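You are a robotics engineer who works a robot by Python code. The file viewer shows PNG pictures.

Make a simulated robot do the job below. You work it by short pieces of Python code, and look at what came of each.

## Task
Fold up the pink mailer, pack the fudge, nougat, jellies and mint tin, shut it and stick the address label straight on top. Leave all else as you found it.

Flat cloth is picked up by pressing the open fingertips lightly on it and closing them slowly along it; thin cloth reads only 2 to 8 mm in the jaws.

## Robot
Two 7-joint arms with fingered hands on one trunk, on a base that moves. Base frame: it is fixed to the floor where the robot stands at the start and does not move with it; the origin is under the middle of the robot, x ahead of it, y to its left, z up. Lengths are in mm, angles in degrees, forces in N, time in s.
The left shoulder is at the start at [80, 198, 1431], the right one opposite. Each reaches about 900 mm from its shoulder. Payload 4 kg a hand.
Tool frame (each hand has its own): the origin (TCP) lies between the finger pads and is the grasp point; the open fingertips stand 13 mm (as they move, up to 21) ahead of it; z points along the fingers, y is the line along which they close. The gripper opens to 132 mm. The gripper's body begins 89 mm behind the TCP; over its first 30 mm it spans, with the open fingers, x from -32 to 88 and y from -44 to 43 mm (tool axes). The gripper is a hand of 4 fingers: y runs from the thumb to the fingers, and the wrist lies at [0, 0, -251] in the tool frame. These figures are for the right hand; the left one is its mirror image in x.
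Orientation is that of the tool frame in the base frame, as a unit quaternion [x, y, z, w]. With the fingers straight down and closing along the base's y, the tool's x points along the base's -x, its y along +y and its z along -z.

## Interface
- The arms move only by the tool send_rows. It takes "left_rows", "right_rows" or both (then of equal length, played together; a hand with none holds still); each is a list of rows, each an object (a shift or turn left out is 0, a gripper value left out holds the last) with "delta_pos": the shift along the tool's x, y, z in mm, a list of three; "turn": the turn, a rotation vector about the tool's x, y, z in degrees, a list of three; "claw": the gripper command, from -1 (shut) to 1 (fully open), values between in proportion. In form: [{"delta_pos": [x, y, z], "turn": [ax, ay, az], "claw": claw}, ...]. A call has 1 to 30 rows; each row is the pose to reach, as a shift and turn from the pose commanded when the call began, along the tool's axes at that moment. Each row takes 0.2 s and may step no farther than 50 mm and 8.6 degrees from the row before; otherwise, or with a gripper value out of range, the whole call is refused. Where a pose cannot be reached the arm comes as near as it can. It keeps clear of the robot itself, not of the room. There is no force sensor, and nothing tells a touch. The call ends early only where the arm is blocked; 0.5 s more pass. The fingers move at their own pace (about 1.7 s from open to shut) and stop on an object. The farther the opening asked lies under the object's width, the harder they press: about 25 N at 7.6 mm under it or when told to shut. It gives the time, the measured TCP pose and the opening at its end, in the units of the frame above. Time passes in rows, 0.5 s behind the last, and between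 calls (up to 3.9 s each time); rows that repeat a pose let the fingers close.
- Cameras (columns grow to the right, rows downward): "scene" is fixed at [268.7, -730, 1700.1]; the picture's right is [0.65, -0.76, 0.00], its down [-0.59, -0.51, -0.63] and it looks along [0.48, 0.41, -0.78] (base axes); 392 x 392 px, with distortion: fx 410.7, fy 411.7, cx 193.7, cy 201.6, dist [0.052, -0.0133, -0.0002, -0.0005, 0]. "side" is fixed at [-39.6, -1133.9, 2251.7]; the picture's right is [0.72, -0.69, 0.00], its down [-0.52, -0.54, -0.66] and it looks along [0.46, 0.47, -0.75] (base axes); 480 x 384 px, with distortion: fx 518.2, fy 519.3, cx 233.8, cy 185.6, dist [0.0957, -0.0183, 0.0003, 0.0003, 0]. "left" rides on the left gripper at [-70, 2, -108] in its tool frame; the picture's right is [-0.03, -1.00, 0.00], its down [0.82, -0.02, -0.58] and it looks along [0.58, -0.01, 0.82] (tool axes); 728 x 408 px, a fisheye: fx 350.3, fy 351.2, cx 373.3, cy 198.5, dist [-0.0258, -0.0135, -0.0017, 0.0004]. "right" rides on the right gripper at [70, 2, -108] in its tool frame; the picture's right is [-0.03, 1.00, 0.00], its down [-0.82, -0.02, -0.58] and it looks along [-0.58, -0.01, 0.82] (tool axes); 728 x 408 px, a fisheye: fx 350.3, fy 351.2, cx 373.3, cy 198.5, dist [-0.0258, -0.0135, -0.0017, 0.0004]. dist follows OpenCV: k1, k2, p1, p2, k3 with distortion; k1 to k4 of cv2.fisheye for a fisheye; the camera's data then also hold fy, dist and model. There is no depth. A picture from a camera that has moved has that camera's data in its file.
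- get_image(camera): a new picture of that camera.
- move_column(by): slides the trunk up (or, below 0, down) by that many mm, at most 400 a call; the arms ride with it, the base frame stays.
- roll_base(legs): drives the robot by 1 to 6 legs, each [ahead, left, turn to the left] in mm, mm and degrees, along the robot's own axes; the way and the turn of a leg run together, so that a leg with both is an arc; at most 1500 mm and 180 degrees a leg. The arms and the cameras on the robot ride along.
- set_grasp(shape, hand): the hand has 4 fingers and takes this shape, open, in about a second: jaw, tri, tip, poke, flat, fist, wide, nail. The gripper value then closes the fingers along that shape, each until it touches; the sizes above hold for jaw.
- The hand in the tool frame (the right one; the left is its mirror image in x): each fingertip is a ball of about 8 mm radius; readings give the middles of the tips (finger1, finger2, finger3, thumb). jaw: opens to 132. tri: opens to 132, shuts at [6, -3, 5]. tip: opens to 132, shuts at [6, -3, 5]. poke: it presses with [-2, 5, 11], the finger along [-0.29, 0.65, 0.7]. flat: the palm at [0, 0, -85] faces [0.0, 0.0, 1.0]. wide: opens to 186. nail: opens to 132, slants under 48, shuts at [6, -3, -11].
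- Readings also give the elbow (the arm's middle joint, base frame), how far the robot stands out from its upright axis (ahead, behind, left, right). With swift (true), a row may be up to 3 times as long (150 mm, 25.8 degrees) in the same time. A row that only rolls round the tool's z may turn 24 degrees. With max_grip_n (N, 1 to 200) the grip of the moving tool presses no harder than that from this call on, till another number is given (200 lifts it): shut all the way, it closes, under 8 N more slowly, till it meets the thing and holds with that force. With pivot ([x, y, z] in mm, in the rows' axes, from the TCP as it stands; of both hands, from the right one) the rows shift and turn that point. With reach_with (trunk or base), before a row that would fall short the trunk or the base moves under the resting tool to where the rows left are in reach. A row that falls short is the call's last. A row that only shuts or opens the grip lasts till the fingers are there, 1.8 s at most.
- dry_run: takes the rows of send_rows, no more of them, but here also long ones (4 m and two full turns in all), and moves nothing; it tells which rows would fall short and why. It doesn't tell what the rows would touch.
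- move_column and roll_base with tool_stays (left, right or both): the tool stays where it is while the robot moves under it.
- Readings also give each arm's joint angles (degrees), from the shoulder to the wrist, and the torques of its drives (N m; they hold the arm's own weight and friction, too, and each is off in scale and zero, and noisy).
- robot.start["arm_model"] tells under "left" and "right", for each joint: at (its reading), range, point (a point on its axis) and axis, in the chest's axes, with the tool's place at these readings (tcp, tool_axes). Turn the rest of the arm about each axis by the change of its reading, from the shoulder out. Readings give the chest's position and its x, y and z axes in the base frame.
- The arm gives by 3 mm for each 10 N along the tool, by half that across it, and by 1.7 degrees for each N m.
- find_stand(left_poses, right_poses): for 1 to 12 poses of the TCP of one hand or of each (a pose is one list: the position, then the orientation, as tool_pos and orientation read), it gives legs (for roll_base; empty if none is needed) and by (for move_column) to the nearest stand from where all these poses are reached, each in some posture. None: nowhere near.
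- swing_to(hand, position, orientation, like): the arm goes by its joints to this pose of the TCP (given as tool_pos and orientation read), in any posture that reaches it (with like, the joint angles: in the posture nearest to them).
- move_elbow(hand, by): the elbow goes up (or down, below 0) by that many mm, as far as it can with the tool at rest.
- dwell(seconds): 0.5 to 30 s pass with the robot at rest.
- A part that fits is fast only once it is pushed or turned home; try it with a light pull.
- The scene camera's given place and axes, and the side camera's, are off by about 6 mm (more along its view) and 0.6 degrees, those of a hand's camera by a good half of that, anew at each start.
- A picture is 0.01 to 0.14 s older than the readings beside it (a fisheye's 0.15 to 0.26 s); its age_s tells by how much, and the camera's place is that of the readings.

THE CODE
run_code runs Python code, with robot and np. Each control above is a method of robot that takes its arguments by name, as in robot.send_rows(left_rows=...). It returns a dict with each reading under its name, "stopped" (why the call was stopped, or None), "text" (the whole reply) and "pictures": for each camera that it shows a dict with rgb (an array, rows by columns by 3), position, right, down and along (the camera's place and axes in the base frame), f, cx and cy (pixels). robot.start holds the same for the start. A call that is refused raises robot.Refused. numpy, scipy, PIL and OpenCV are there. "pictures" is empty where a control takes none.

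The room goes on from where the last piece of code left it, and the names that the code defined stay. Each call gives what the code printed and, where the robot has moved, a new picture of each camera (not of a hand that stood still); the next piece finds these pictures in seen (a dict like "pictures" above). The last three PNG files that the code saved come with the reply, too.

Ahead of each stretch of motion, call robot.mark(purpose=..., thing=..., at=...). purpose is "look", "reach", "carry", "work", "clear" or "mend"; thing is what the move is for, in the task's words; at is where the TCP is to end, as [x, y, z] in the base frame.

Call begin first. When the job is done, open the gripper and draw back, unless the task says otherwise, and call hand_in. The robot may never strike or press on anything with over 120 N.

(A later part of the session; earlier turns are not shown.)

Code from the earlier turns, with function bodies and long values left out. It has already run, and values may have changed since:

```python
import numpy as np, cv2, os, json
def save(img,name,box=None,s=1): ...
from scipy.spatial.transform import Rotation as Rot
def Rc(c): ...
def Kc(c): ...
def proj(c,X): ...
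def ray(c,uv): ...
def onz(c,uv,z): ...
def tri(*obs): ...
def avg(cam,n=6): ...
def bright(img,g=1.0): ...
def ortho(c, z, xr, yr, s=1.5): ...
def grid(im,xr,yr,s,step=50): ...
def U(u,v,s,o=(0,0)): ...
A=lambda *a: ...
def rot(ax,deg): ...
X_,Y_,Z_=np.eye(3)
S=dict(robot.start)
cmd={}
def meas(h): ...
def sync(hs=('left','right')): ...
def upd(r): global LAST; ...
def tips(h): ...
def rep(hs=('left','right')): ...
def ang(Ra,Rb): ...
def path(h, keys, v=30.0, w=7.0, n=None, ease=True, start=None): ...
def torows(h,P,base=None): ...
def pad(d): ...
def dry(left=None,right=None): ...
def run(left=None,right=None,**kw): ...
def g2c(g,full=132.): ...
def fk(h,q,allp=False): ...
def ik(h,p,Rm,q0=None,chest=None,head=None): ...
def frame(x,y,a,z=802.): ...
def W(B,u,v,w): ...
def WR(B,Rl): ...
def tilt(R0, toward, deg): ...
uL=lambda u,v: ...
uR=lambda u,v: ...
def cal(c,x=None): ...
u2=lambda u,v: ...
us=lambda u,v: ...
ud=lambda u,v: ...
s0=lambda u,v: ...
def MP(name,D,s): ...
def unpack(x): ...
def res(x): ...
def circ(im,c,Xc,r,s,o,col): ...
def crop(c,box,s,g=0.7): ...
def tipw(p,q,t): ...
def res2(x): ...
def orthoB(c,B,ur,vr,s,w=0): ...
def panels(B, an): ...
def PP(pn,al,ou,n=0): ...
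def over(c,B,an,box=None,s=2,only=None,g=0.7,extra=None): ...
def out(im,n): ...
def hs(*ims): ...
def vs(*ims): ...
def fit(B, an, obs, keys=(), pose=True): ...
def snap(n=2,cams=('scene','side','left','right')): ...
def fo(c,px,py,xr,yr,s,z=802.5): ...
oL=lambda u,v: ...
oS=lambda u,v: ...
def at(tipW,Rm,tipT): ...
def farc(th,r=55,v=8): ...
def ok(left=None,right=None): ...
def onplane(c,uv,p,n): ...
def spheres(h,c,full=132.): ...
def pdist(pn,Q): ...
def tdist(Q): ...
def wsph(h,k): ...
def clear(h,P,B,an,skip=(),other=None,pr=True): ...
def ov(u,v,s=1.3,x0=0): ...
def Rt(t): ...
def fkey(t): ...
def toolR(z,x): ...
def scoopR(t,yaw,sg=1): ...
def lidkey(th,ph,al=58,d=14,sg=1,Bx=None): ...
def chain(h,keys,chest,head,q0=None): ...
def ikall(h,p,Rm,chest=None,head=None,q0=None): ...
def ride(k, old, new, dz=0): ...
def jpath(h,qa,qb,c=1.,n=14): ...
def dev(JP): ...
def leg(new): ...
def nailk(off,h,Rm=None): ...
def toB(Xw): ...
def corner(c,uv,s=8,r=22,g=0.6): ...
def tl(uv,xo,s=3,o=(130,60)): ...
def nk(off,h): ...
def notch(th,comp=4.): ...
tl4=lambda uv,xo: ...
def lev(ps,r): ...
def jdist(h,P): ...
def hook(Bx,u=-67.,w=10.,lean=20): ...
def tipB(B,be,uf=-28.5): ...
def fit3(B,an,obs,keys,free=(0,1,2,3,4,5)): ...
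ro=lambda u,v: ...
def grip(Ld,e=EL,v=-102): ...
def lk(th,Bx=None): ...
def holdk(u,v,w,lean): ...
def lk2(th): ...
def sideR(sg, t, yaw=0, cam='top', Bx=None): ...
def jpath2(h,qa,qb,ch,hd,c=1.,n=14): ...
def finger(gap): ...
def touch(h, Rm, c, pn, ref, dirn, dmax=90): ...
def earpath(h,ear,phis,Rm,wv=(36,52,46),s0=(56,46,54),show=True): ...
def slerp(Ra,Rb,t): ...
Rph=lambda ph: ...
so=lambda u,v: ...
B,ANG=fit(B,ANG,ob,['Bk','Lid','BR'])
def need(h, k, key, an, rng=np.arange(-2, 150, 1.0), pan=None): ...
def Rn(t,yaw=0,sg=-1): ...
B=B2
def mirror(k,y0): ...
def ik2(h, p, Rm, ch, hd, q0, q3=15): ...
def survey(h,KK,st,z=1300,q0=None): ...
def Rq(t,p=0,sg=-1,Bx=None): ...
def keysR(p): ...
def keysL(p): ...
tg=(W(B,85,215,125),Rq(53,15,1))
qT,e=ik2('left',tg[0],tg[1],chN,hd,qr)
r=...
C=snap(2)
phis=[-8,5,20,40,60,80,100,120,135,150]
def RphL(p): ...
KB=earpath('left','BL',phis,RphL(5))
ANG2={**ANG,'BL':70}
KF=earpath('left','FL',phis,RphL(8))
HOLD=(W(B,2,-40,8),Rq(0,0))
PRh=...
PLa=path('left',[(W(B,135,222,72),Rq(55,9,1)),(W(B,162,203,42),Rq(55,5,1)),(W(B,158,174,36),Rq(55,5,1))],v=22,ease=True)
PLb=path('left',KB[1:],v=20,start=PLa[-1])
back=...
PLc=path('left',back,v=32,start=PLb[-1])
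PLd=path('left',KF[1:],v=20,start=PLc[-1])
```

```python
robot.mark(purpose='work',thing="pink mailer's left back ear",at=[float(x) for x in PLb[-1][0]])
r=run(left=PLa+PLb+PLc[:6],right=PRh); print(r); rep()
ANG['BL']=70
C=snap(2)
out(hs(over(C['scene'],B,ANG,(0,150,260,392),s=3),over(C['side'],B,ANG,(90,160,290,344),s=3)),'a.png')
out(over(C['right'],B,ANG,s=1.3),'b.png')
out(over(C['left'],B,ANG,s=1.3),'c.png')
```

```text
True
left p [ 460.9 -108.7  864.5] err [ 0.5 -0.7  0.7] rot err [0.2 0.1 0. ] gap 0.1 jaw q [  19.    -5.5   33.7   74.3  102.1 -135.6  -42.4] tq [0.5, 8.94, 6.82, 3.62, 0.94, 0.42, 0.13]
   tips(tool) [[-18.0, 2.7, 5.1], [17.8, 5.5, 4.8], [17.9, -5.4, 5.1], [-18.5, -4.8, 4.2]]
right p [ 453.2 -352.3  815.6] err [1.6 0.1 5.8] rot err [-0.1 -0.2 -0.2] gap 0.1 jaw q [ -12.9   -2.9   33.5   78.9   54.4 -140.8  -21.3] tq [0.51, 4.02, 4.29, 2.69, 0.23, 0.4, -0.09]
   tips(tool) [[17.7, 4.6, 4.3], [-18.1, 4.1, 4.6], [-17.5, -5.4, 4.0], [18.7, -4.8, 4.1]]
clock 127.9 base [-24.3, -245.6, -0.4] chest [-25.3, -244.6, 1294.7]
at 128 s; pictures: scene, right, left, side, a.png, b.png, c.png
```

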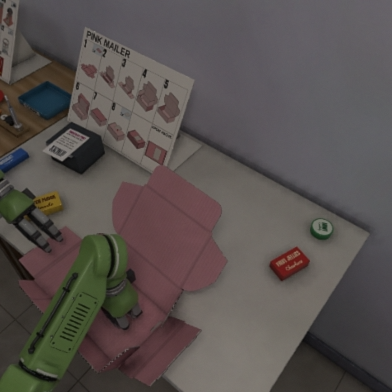

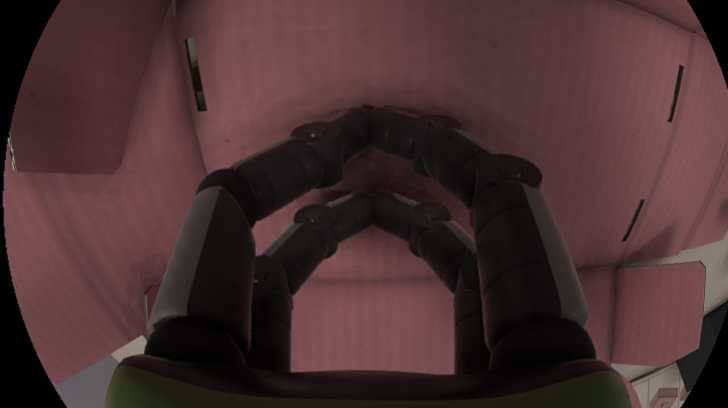

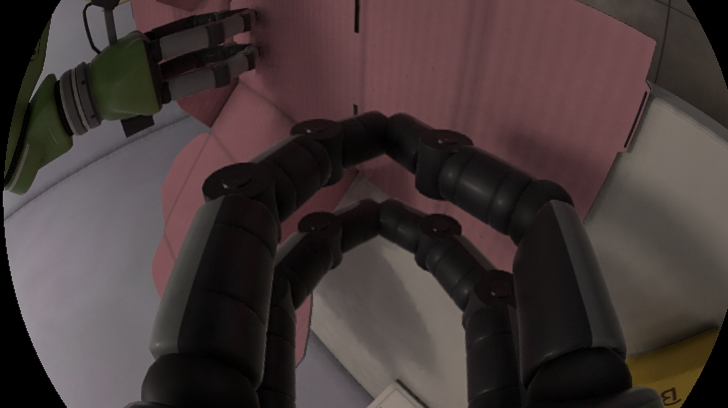

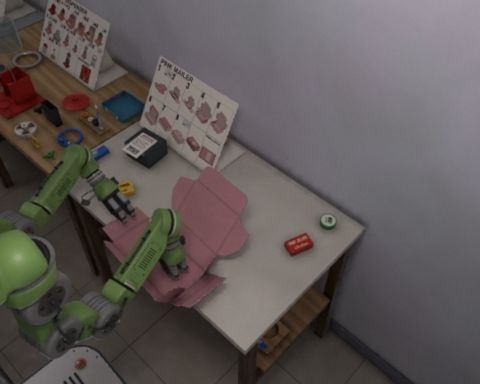

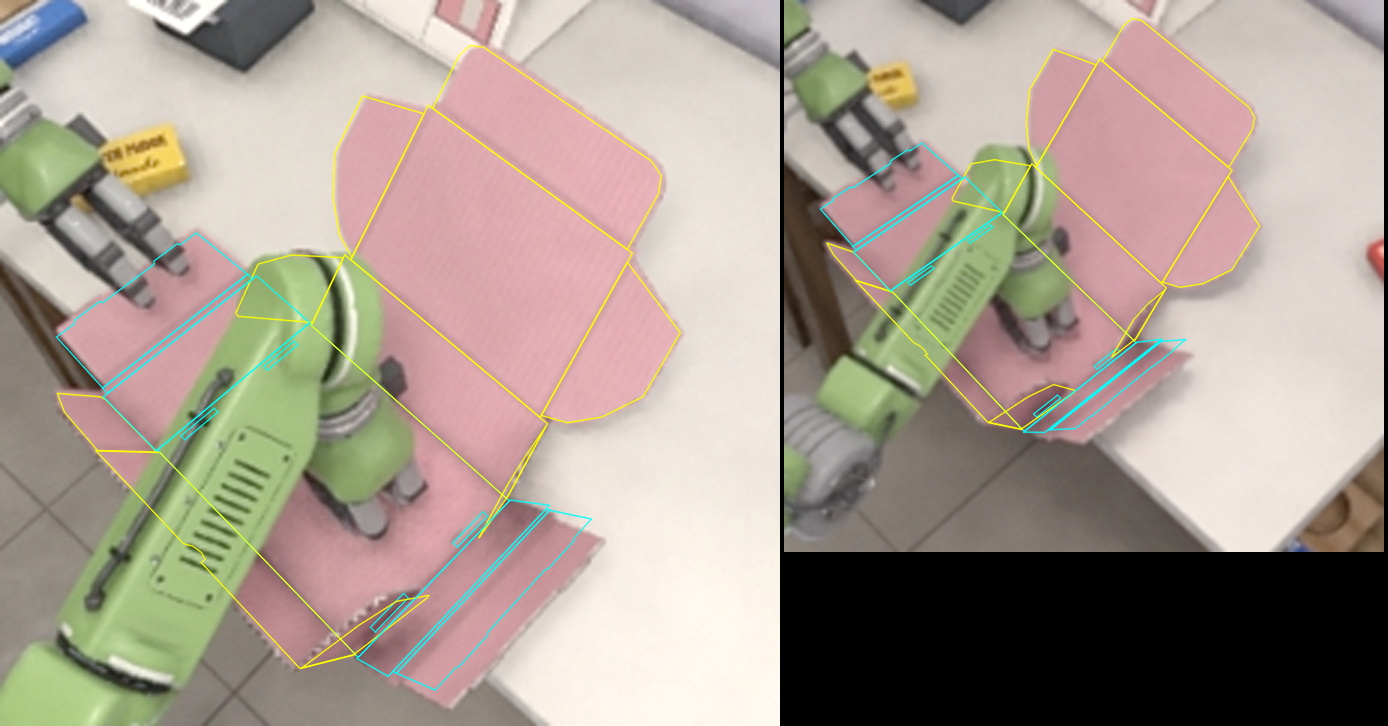

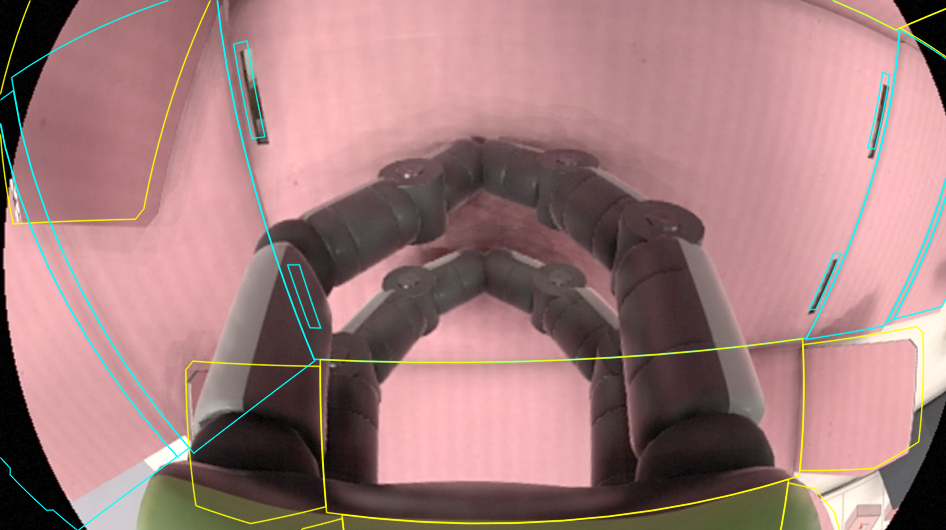

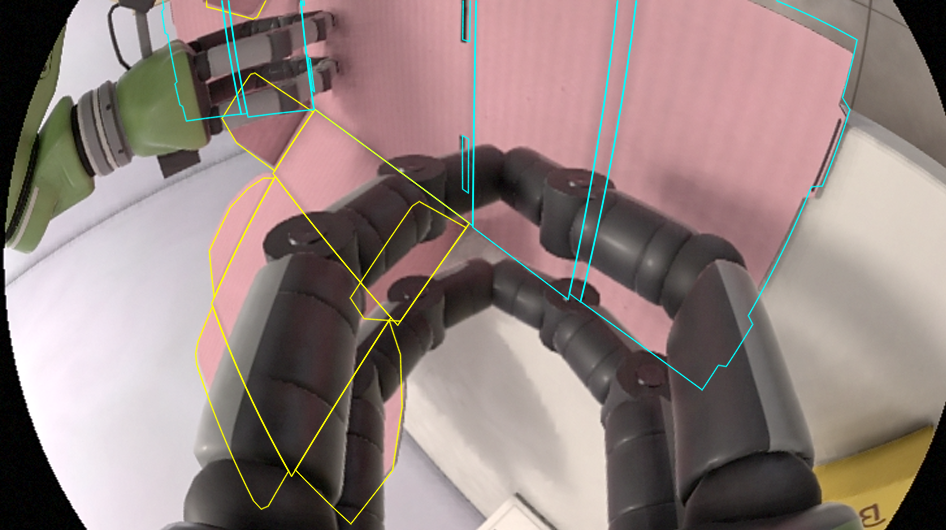

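```python
R_=C['right']; L=C['left']; sc=C['scene']
obs=[(R_,ov(245,46),'base',-111.5,-57),(R_,ov(263,143),'base',-111.5,-25),(R_,ov(886,85),'base',111.5,-57),(R_,ov(871,157),'base',111.5,-25),(R_,ov(835,259),'base',111.5,25),(R_,ov(812,313),'base',111.5,57),
(R_,ov(910,452),'BL',53,72),(R_,ov(872,470),'BL',65,47),(R_,ov(795,476),'Bk',115,71.5),(R_,ov(20,226),'FR',53,72),(R_,ov(150,224),'FR',6,72),
(L,ov(856,52),'IL',-71,69),(L,ov(463,41),'base',111.5,-25),
(sc,U(605,540,3,(0,150)),'IR',71,69),(sc,U(452,707,3,(0,150)),'IR',-71,69),(sc,U(389,682,3,(0,150)),'SR',-77.5,71),(sc,U(295,668,3,(0,150)),'F',-115,70.5),(sc,U(55,397,3,(0,150)),'FL',53,72),(sc,U(684,333,3,(0,150)),'DR',121,61.5)]
B,an=fit(B,{**ANG,'SR':42},obs,('F','Bk','SR','IR','BL','FR')); ANG.update(an)
out(hs(over(C['scene'],B,ANG,(0,150,260,392),s=3),over(C['side'],B,ANG,(90,160,290,344),s=3)),'a.png')
out(over(C['right'],B,ANG,s=1.3),'b.png')
```

```text
fit [ 452.7 -311.4   -1.7] {'F': 56.5, 'Bk': 46.1, 'SR': 48.4, 'IR': -5.1, 'BL': 71.8, 'FR': 78.4} res [0.8 1.5 3.9 2.2 1.2 0.6 1.5 4.9 0.7 0.1 3.1 1.9 4.9 1.1 0.4 1.7 0.7 2.  1. ]
at 128 s; pictures: a.png, b.png
```

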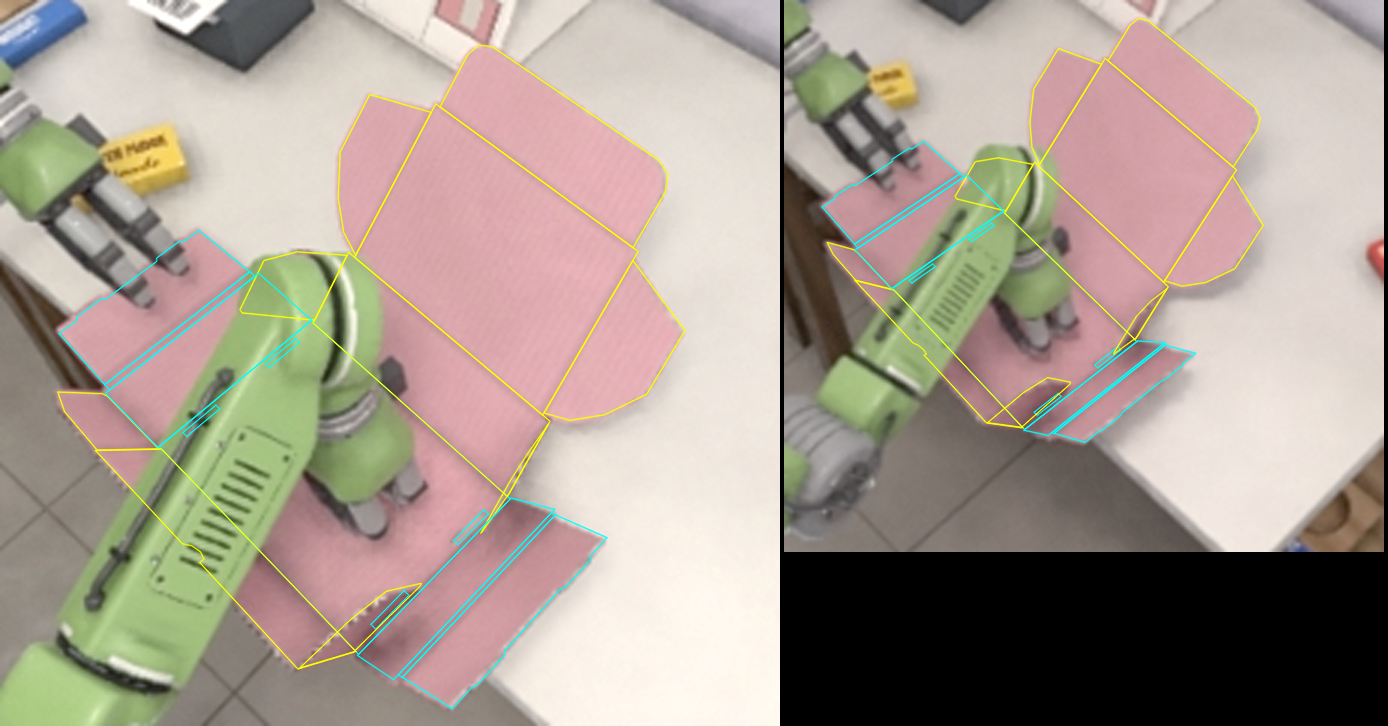

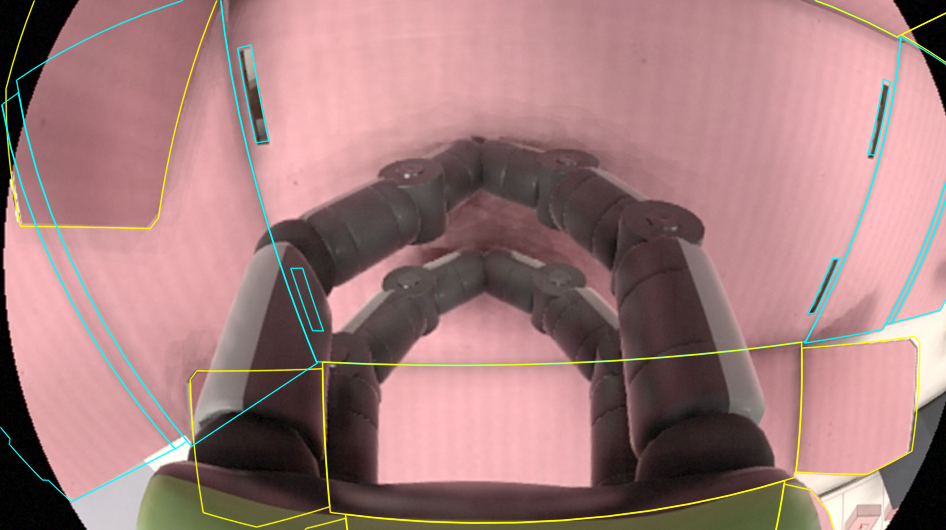

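```python
KF=earpath('left','FL',phis,RphL(8))
PLc=path('left',[(W(B,-55,212,62),Rq(52,8,1)),(W(B,-120,212,50),Rq(55,8,1)),(W(B,-151,192,40),Rq(55,8,1)),(W(B,-150,174,36),Rq(55,8,1))],v=30)
PLd=path('left',KF[1:],v=20,start=PLc[-1])
hR=[(meas('right')[0],cmd['right'][1],-1.)]
clear('left',PLc,B,ANG,other=hR); clear('left',PLd,B,ANG,skip=('FL',),other=hR)
EP=WR(B,toolR(-Y_,-Z_))
R45=Rq(45,8,1)
KE=[(W(B,-48,120,52),R45,-1),(W(B,-42,165,68),slerp(R45,EP,0.15),-1),(W(B,-15,200,92),slerp(R45,EP,0.55),0),(W(B,22,195,100),EP,1)]
PLe=path('left',KE,v=28,w=8,start=PLd[-1])
an={**ANG,'FL':72,'F':62}
clear('left',PLe,B,an,other=hR)
print(len(PLc),len(PLd),len(PLe)); print(ok(left=PLc+PLd))
q=np.array(S['left_joint angles'],float)
survey('left',[(str(i),k[0],k[1]) for i,k in enumerate((PLc+PLd+PLe)[::3])],(-24,-245,-0.4),1295,q)
```

```text
FL -8(70, 49)F:37 5(64, 56)SL:39 20(60, 66)SL:29 40(52, 74)SL:27 60(28, 65)SL:28 80(24, 64)F:27 100(38, 34)F:25 120(33, 40)F:26 135(31, 45)F:25 150(32, 52)F:21
left IL:43 IL:43 FL:29 FL:13 FL:15 FL:12 FL:14 FL:12
left F:46 SL:38 SL:29 SL:27 SL:29 SL:29 F:27 F:25 F:25 F:23 F:21
left FL:-10 FL:-10 FL:-9 FL:4 FL:12 FL:19 FL:31 FL:44 IL:45 IL:45 IL:47 BL:44 BL:43 BL:44 BL:47 table:43 table:41
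8 11 17
every row is in reach
   l 0 [  20    2   15   88  107 -140  -37] 
   l 1 [  28  -10   15  100  120 -152  -32] 
   l 2 [  30  -22   15  107  117 -149  -39] 
   l 3 [  26  -20   15  105  112 -143  -42] 
   l 4 [  19  -12   15  102  104 -136  -40] 
   l 5 [   7   -9   15  103   90 -125  -38] 
   l 6 [   1  -10   15  103   85 -118  -39] 
   l 7 [   9   -8   15  101   96 -131  -33] 
   l 8 [  18    3   15   87  124 -156    1] 
   l 9 [  22    3   34   56  136 -162   18] 
   l 10 [  23   14   22   49  145 -162   35] 
   l 11 [  23   20   15   41  145 -153   42]
at 128 s; pictures: scene, side
```

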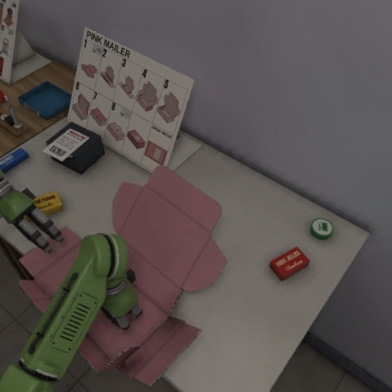

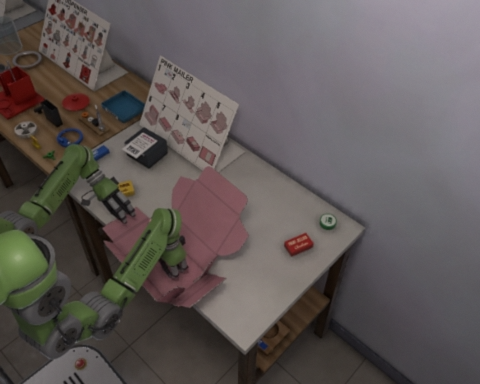

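```python
yw=lambda Rm,a: rot(Z_,a)@Rm
KE=[(W(B,-48,118,52),R45,-1),(W(B,-42,152,72),yw(slerp(R45,EP,0.15),6),-1),(W(B,-15,165,108),yw(slerp(R45,EP,0.55),12),0),(W(B,22,150,116),EP,1)]
PLe=path('left',KE,v=28,w=8,start=PLd[-1])
clear('left',PLe,B,an,other=hR)
survey('left',[(str(i),k[0],k[1]) for i,k in enumerate((PLe)[1::2])],(-24,-245,-0.4),1295,q)
print(len(PLe), ok(left=(PLc+PLd)[::2]+PLe))
```

```text
left FL:-10 FL:-10 FL:-9 FL:-9 FL:-5 FL:4 FL:14 FL:17 FL:19 FL:21 FL:22 FL:22 FL:19 FL:14 FL:11 FL:10 FL:11 FL:12
   l 0 [   4  -10   15  103   88 -123  -38] 
   l 1 [  12   -7   15  101   99 -133  -25] 
   l 2 [  16   -4   15   97  110 -139   -8] 
   l 3 [  18   -1   15   92  118 -142    6] 
   l 4 [  20    1   15   87  124 -141   17] 
   l 5 [  20    5   15   78  129 -142   27] 
   l 6 [  20    9   15   67  135 -142   36] 
   l 7 [  19   13   15   55  139 -141   42] 
   l 8 [  18   15   15   50  141 -140   44] 
18 every row is in reach
at 128 s; pictures: scene, side
```

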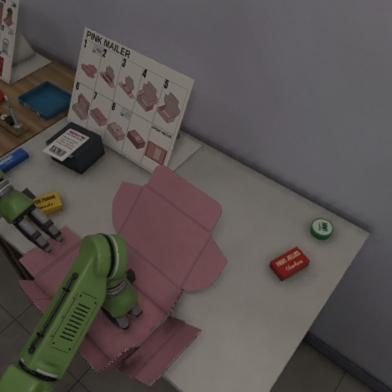

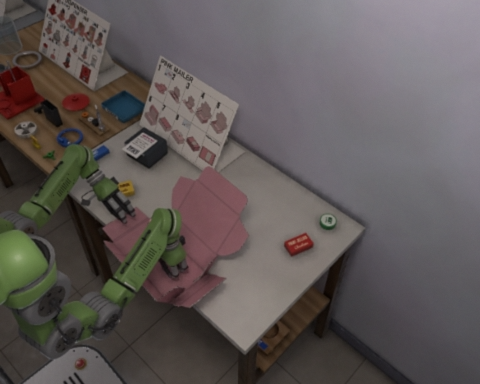

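```python
robot.mark(purpose='work',thing="pink mailer's left front ear",at=[float(x) for x in PLd[-1][0]])
r=run(left=PLc+PLd); print(r)
if r:
    robot.mark(purpose='reach',thing="pink mailer's left ears",at=[float(x) for x in PLe[-1][0]])
    r=run(left=PLe,max_grip_n=200); print(r)
rep()
ANG.update(an)
C=snap(2)
out(hs(over(C['scene'],B,ANG,(0,150,260,392),s=3),over(C['side'],B,ANG,(90,160,290,344),s=3)),'a.png')
out(over(C['right'],B,ANG,s=1.3),'b.png')
out(over(C['left'],B,ANG,s=1.3),'c.png')
```

```text
True
True
left p [ 480.3 -161.2  917.7] err [ 1.2  0.9 -0.1] rot err [ 0.1  0.1 -0.2] gap 92.2 jaw q [  17.8    8.    36.3   31.5  138.6 -139.7   38.6] tq [1.58, 10.84, 7.34, 3.46, 1.01, 0.6, 0.07]
   tips(tool) [[-17.5, 56.1, 6.0], [18.4, 56.1, 6.3], [17.9, -56.0, 5.5], [-17.4, -56.3, 5.8]]
right p [ 453.4 -352.2  815.6] err [1.8 0.2 5.8] rot err [-0.1 -0.1 -0.1] gap 0.1 jaw q [ -12.9   -3.7   35.4   78.    54.6 -141.   -21.1] tq [0.52, 4.83, 4.3, 2.3, 0.26, 0.54, -0.12]
   tips(tool) [[17.7, 4.6, 4.3], [-18.1, 4.1, 4.6], [-17.5, -5.4, 4.0], [18.7, -4.8, 4.1]]
clock 136.8 base [-24.4, -245.6, -0.4] chest [-24.0, -243.6, 1291.0]
at 137 s; pictures: scene, left, side, a.png, b.png, c.png
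```

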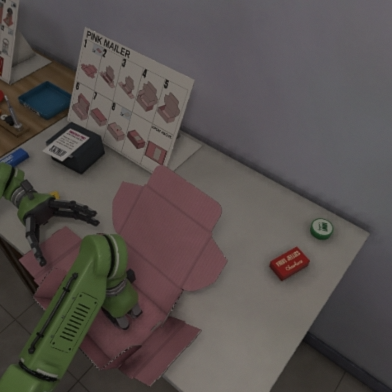

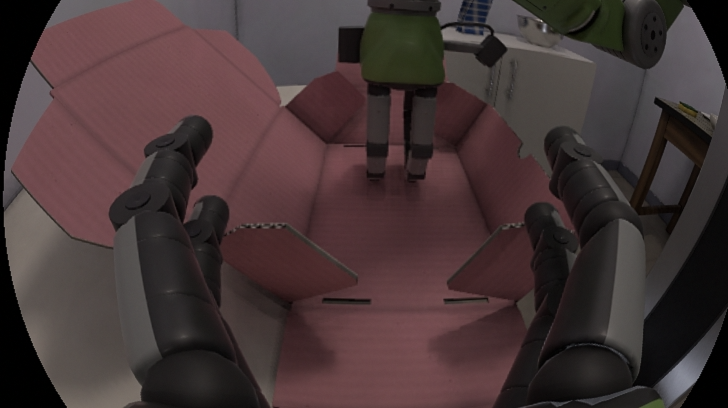

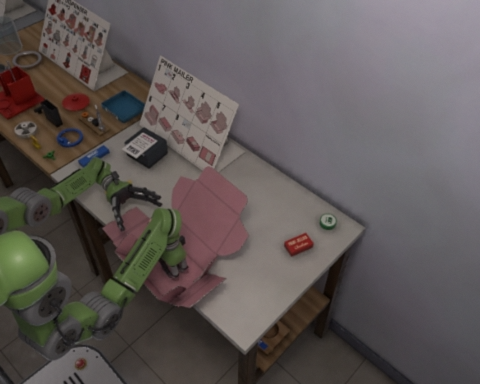

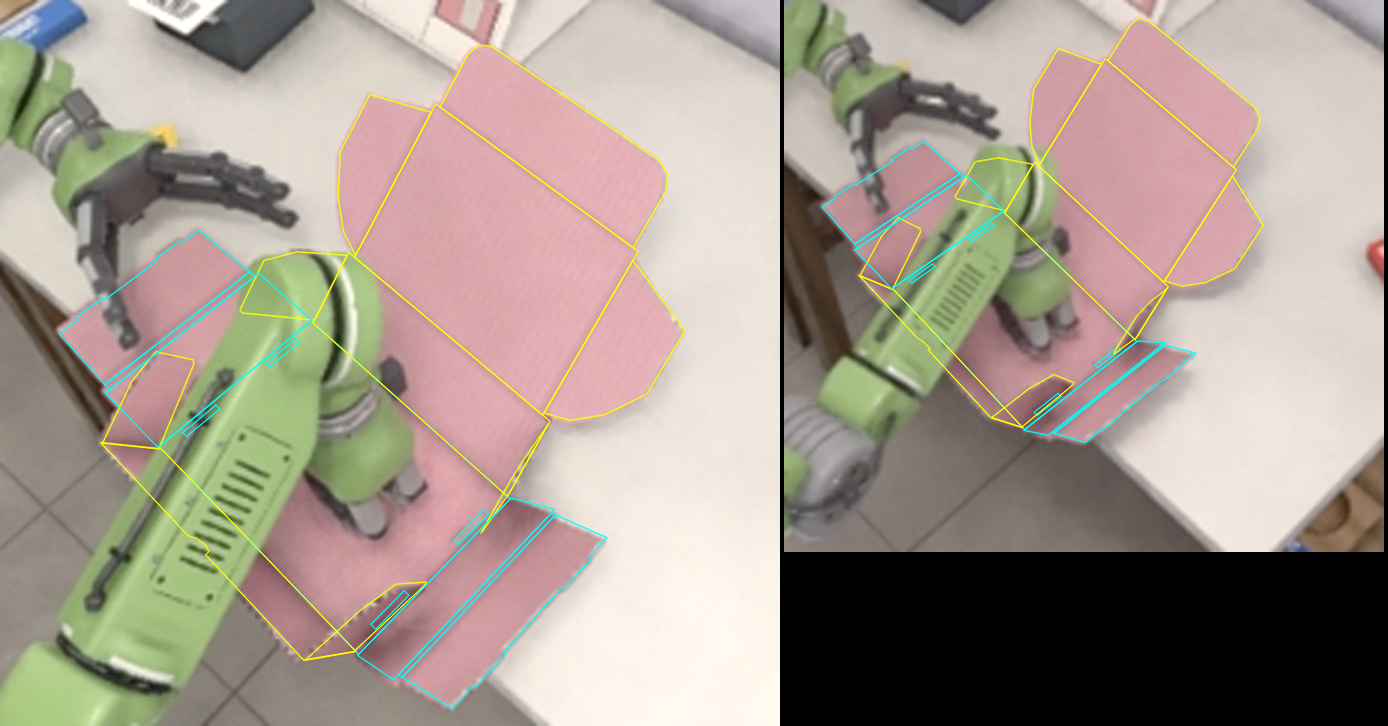

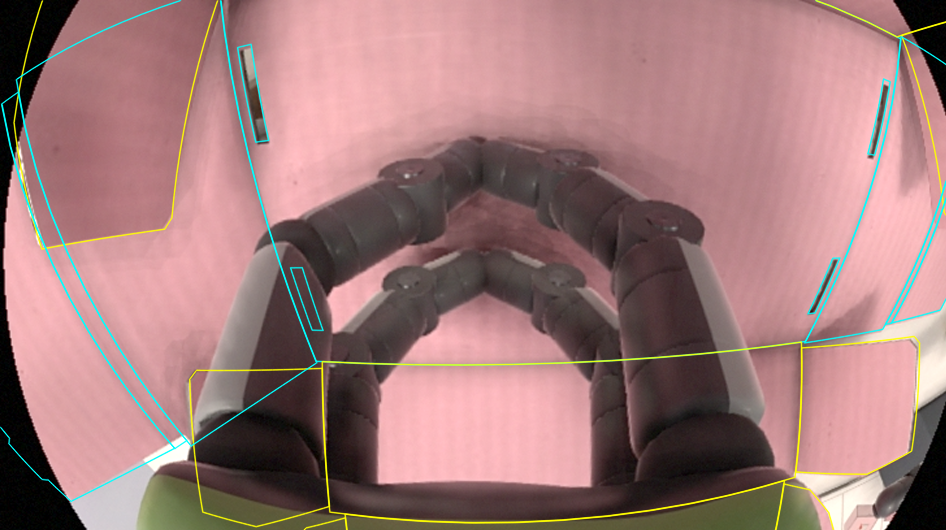

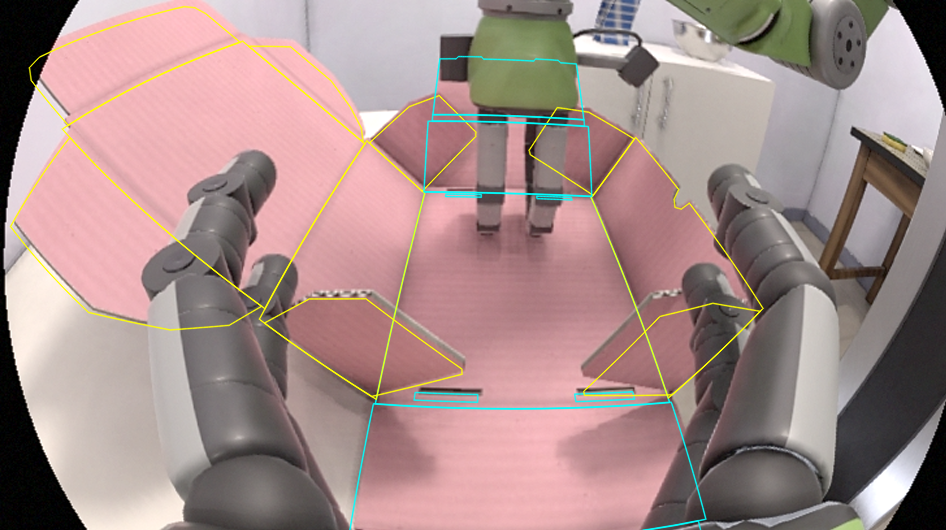

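```python
out(crop(C['left'],(200,60,600,340),3.2),'a.png')
Lc=C['left']
obs=[(Lc,ov(377,395),'Bk',115,0),(Lc,ov(672,392),'F',115,0),(Lc,ov(420,391),'base',111.5,57),(Lc,ov(482,391),'base',111.5,25),(Lc,ov(577,390),'base',111.5,-25),(Lc,ov(634,389),'base',111.5,-57),
(Lc,ov(373,291),'BL',53,72),(Lc,ov(465,359),'BL',6,72),(Lc,ov(310,291),'BL',65,47),(Lc,ov(652,292),'FL',53,72),(Lc,ov(582,360),'FL',6,72),(Lc,ov(368,138),'Bk',-115,71.5),(Lc,ov(632,136),'F',-115,70.5),(Lc,ov(424,188),'Bk',-115,0),(Lc,ov(594,190),'F',-115,0),(Lc,ov(13,222),'DL',121,61.5),(Lc,ov(90,311),'DL',65,61.5)]
BL_,an=fit(B,ANG,obs,('F','Bk','BL','FL'))
out(over(Lc,BL_,an,(200,60,600,340),s=3.2),'b.png')
```

```text
fit [ 451.9 -315.    -1.2] {'F': 61.2, 'Bk': 45.9, 'BL': 72.6, 'FL': 79.7} res [2.2 2.8 1.6 1.7 1.2 0.2 0.8 1.1 4.1 1.8 3.6 1.5 1.8 2.6 5.2 2.2 3.1]
at 137 s; pictures: a.png, b.png
```

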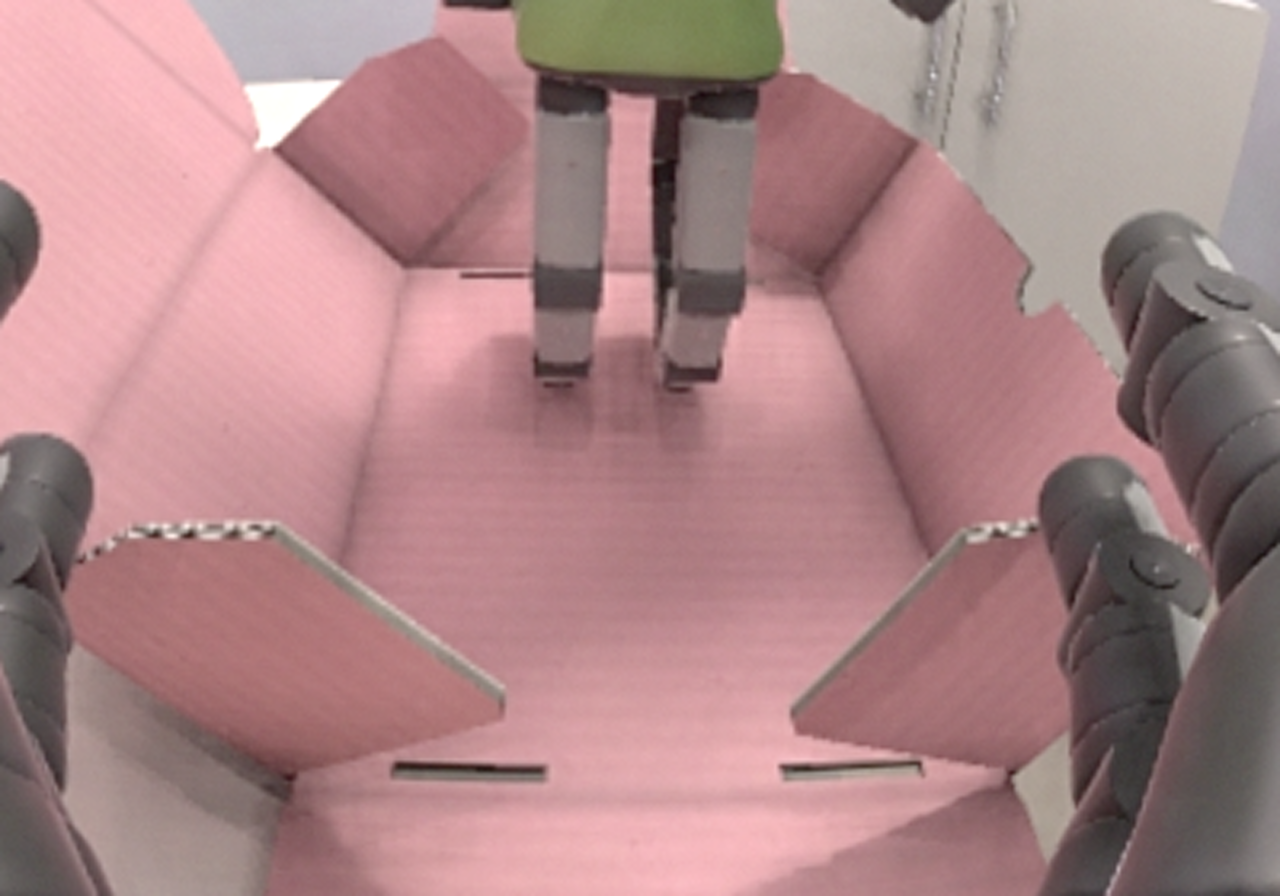

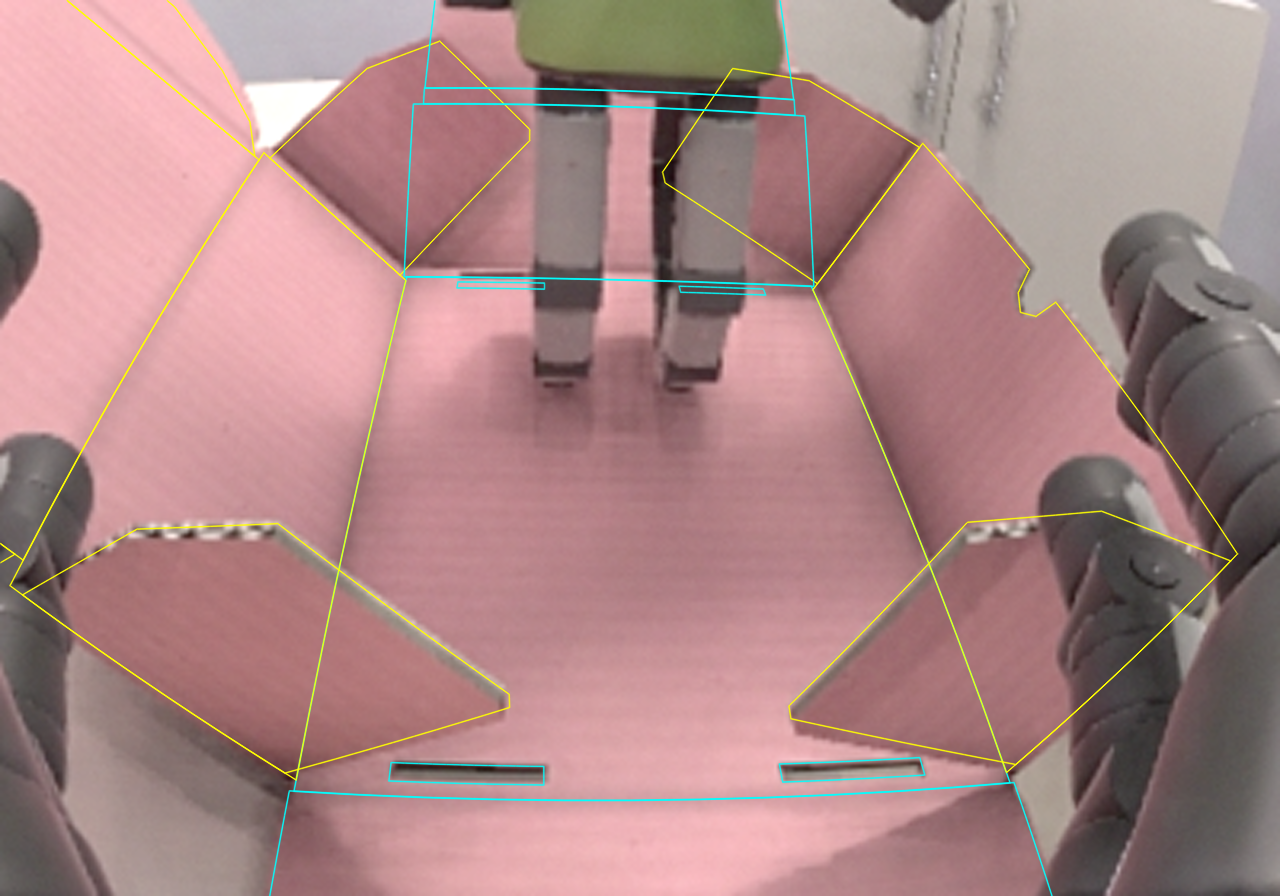

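```python
B=frame(452.3,-312.5,-1.5,801.8); ANG.update(F=61.,Bk=46.,BL=72.6,FL=79.7)
EP=WR(B,toolR(-Y_,-Z_))
def bar(wall,sg,lift=0,s=35.,r=74.4):
    a=np.radians(wall); return A(sg*(76.5+r*np.cos(a)-s*np.sin(a)),r*np.sin(a)+s*np.cos(a)+lift)
def y_of(g): return g/2+8+np.interp(g,[0,60,132],[10,4,-2])*0.65
def earpose(pf,pb,v=115.):
    d=pb-pf; sp=np.linalg.norm(d); g=np.interp(sp/2,[y_of(x) for x in range(0,133,4)],list(range(0,133,4)))
    e=d/sp; up=A(-e[1],e[0]); m=(pf+pb)/2+18*up
    return (W(B,m[0],v,m[1]),WR(B,toolR(-Y_,-A(up[0],0,up[1]))),g2c(g))
SP=2*y_of(132)
def frm(pb,wf): return A(pb[0]-np.sqrt(SP**2-(wf-pb[1])**2),wf)
KE=[earpose(frm(bar(46,1,9),98),bar(46,1,9),124),earpose(frm(bar(46,1,1),93),bar(46,1,1)),earpose(frm(bar(57,1),91),bar(57,1)),earpose(frm(bar(66,1),90.5),bar(66,1)),earpose(frm(bar(74,1),84),bar(74,1)),
    earpose(bar(64,-1),bar(76,1)),earpose(bar(73,-1),bar(80,1)),earpose(bar(82,-1),bar(85,1)),earpose(bar(89,-1),bar(89,1))]
PE=path('left',KE,v=9,w=3)
for k in PE:
    nb=need('left',k,'Bk',ANG,np.arange(40,96,1.),('BL',)); nf=need('left',k,'F',ANG,np.arange(55,96,1.),('FL',))
    an={**ANG,'Bk':nb[0] if nb else 46,'F':nf[0] if nf else 61}
    print(np.round(toB(k[0])),round((k[2]+1)*66),nb,nf,clear('left',[k],B,an,skip=('BL','FL'),pr=False),clear('right',hR,B,an,skip=('base',),pr=False) if 0 else '')
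print(ok(left=PE))
```

```text
[ 24. 149. 116.] 132 None None ['DL:46'] 
[ 26. 144. 116.] 132 None None ['DL:43'] 
[ 29. 137. 114.] 132 None None ['DL:39'] 
[ 31. 129. 112.] 132 None None ['DL:35'] 
[ 32. 122. 109.] 132 None None ['DL:31'] 
[ 32. 115. 104.] 132 (np.float64(47.0), 'BL', 76, 37) None ['DL:26'] 
[ 26. 115. 104.] 132 (np.float64(51.0), 'BL', 75, 37) (np.float64(58.0), 'FL', 63, 75) ['DL:25'] 
[ 16. 115. 104.] 132 (np.float64(59.0), 'BL', 75, 36) (np.float64(58.0), 'FL', 67, 66) ['DL:24'] 
[  7. 115. 104.] 132 (np.float64(65.0), 'BL', 75, 35) (np.float64(55.0), 'FL', 68, 62) ['DL:23'] 
[ -2. 115. 104.] 132 (np.float64(70.0), 'BL', 75, 37) (np.float64(57.0), 'FL', 74, 50) ['DL:25'] 
[ -9. 115. 101.] 132 (np.float64(76.0), 'BL', 76, 35) (np.float64(59.0), 'FL', 75, 40) ['DL:23'] 
[ -8. 115.  99.] 118 (np.float64(79.0), 'BL', 75, 35) (np.float64(69.0), 'FL', 76, 33) ['F:23'] 
[ -5. 115.  98.] 104 (np.float64(82.0), 'BL', 76, 35) (np.float64(75.0), 'FL', 76, 33) ['DL:24'] 
[ -3. 115.  97.] 90 (np.float64(85.0), 'BL', 76, 35) (np.float64(81.0), 'FL', 76, 33) ['DL:22'] 
[ -1. 115.  95.] 76 (np.float64(88.0), 'BL', 76, 34) (np.float64(86.0), 'FL', 75, 34) ['DL:16'] 
[ -0. 115.  94.] 68 (np.float64(91.0), 'BL', 76, 33) (np.float64(90.0), 'FL', 76, 33) ['DL:9'] 
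[  0. 115.  93.] 65 (np.float64(92.0), 'BL', 76, 33) (np.float64(91.0), 'FL', 76, 33) ['DL:8'] 
every row is in reach
at 137 s; pictures: scene, side
```

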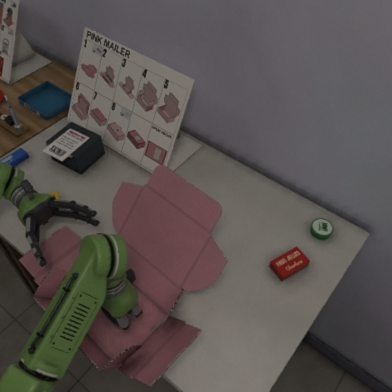

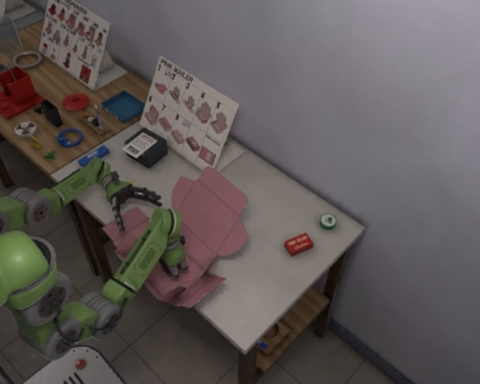

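```python
robot.mark(purpose='work',thing="pink mailer's front and back walls",at=[float(x) for x in PE[-2][0]])
r=run(left=PE[:-1],max_grip_n=12); print(r); rep()
ANG.update(F=88,Bk=88,Lid=0)
C=snap(2)
out(hs(over(C['scene'],B,ANG,(0,120,260,392),s=3),over(C['side'],B,ANG,(90,130,290,344),s=3)),'a.png')
out(over(C['right'],B,ANG,s=1.3),'b.png')
out(over(C['left'],B,ANG,s=1.3),'c.png')
```

```text
True
left p [ 455.6 -197.4  898.6] err [0.6 0.1 3.2] rot err [-0.  -0.   0.2] gap 49.6 jaw q [  14.1    0.5   37.4   37.   134.3 -132.    32.8] tq [1.21, 8.78, 6.22, 2.71, 0.61, 0.21, 0.16]
   tips(tool) [[-18.5, 28.7, 3.1], [18.1, 29.8, 4.0], [18.0, -28.6, 4.0], [-18.0, -35.4, 5.3]]
right p [ 453.4 -352.2  815.6] err [1.8 0.2 5.8] rot err [-0.1 -0.1 -0.1] gap 0.1 jaw q [ -12.9   -3.6   35.3   77.9   54.5 -141.   -21.1] tq [0.56, 4.28, 4.34, 2.38, 0.22, 0.41, -0.05]
   tips(tool) [[17.7, 4.6, 4.3], [-18.1, 4.1, 4.6], [-17.5, -5.4, 4.0], [18.7, -4.8, 4.1]]
clock 140.9 base [-24.4, -245.6, -0.4] chest [-24.4, -243.7, 1291.0]
at 142 s; pictures: scene, left, side, a.png, b.png, c.png
```

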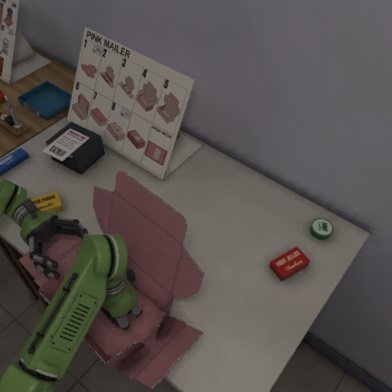

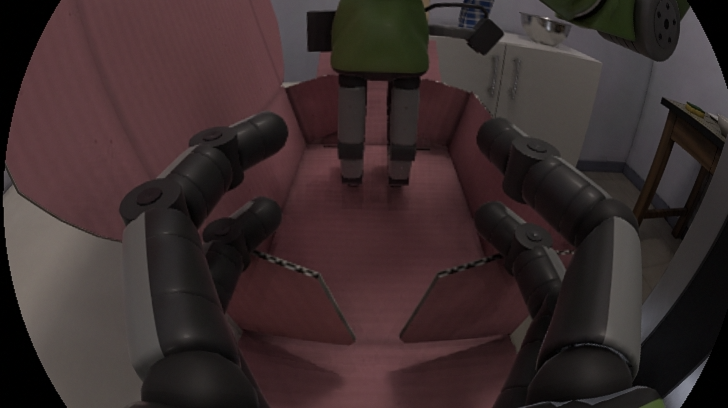

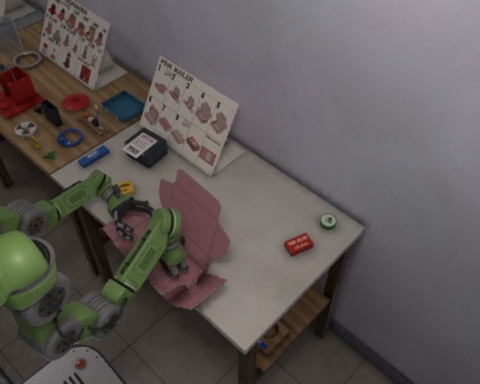

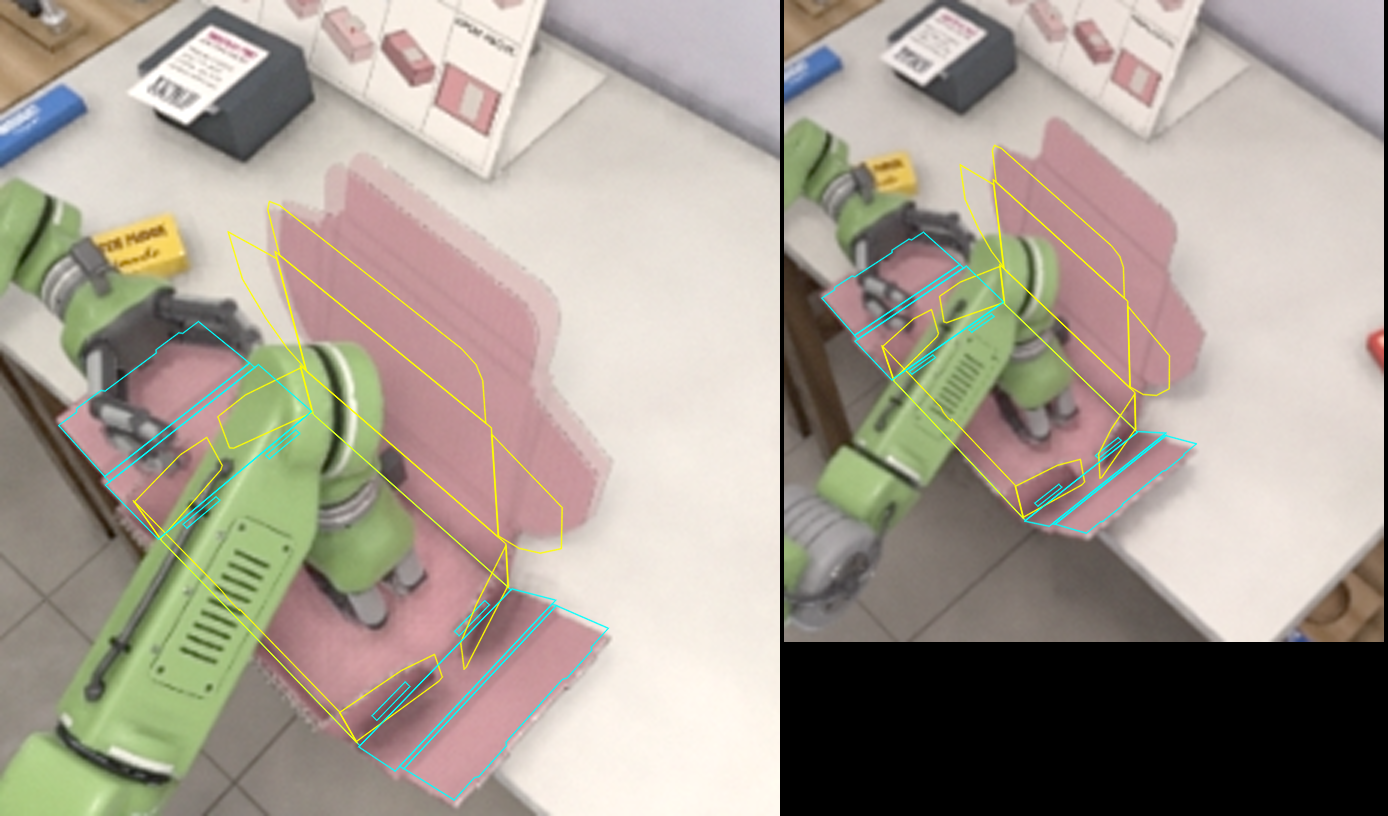

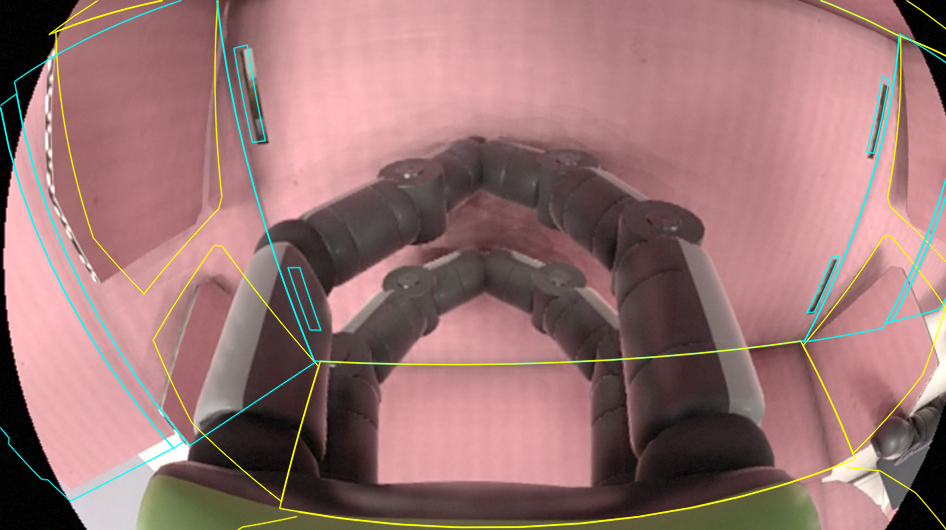

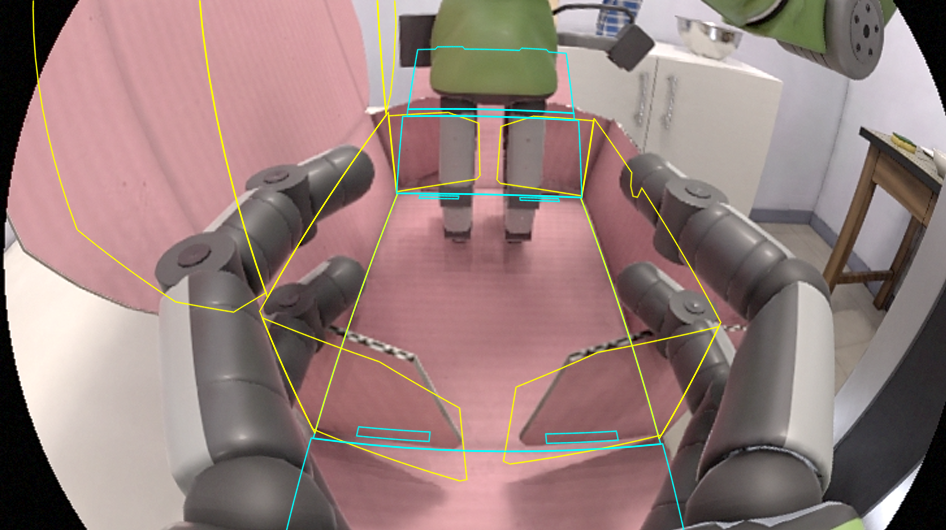

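```python
print(S['text'][:1500])
r=upd(robot.dwell(seconds=0.5)); rep()
print([ (round((k[2]+1)*66)) for k in PE])
C=snap(2,('left','scene'))
im=crop(C['left'],(0,0,728,408),1.3)
for t in tips('left'): circ(im,cal(C['left']),t,8,1.3,A(0,0),(0,255,0))
out(im,'a.png')
```

```text
clock: 140.9
left_tool_pos: [455.6, -197.4, 898.6]
left_orientation: [-0.505, -0.495, 0.506, -0.494]
left_finger_gap: 49.6
left_shape: jaw
left_fingertips: [[-18.5, 28.7, 3.1], [18.1, 29.8, 4.0], [18.0, -28.6, 4.0], [-18.0, -35.4, 5.3]]
left_joint angles: [14.1, 0.5, 37.4, 37.0, 134.3, -132.0, 32.8]
left_joint torques: [1.21, 8.78, 6.22, 2.71, 0.61, 0.21, 0.16]
left_elbow: [185.5, -17.2, 1013.2]
right_tool_pos: [453.4, -352.2, 815.6]
right_orientation: [0.013, 1.0, -0.001, 0.001]
right_finger_gap: 0.1
right_shape: jaw
right_fingertips: [[17.7, 4.6, 4.3], [-18.1, 4.1, 4.6], [-17.5, -5.4, 4.0], [18.7, -4.8, 4.1]]
right_joint angles: [-12.9, -3.6, 35.3, 77.9, 54.5, -141.0, -21.1]
right_joint torques: [0.56, 4.28, 4.34, 2.38, 0.22, 0.41, -0.05]
right_elbow: [159.6, -417.3, 999.0]
left joints allow a turn about the tool's z of: [210.0, -150.0]
trunk travel left (down, up): [-703.0, 137.0]
robot x, y, heading: [-24.4, -245.6, -0.4]
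stands out: [548.0, 275.0, 356.0, 278.0]
chest position: [-24.4, -243.7, 1291.0]
chest axes: [[1.0, -0.0033, 0.0], [0.0033, 1.0, -0.0007], [0.0, 0.0007, 1.0]]
left p [ 457.  -197.3  900.6] err [2.  0.2 5.2] rot err [ 0.1 -0.3  0.5] gap 70.0 jaw q [  14.2    0.4   37.7   37.3  134.3 -131.9   32.9] tq [0.9, 6.8, 3.93, 1.61, -0.85, -0.6, 0.18]
   tips(tool) [[-17.5, 41.3, 4.8], [18.2, 45.7, 5.1], [18.0, -45.8, 4.8], [-18.2, -41.5, 5.4]]
right p [ 453.4 -352.2  815.6] err [1.8 0.2 5.8] rot err [-0.1 -0.2 -0.1] gap 0.1 jaw q [ -12.9   -3.6   35.3   77.9   54.5 -140.9  -21.2] tq [0.45, 3.87, 4.31, 2.46, 0.34, 0.25, -0.07]
   tips(tool) [[17.7, 4.6, 4.3], [-18.1, 4.1, 4.6], [-17.5, -5.4, 4.0], [18.7, -4.8, 4.1]]
clock 142.1 base [-24.3, -245.5, -0.4] chest [-25.4, -244.2, 1291.5]
[132, 132, 132, 132, 132, 132, 132, 132, 132, 132, 132, 118, 104, 90, 76, 68, 65]
at 143 s; pictures: scene, left, side, a.png
```

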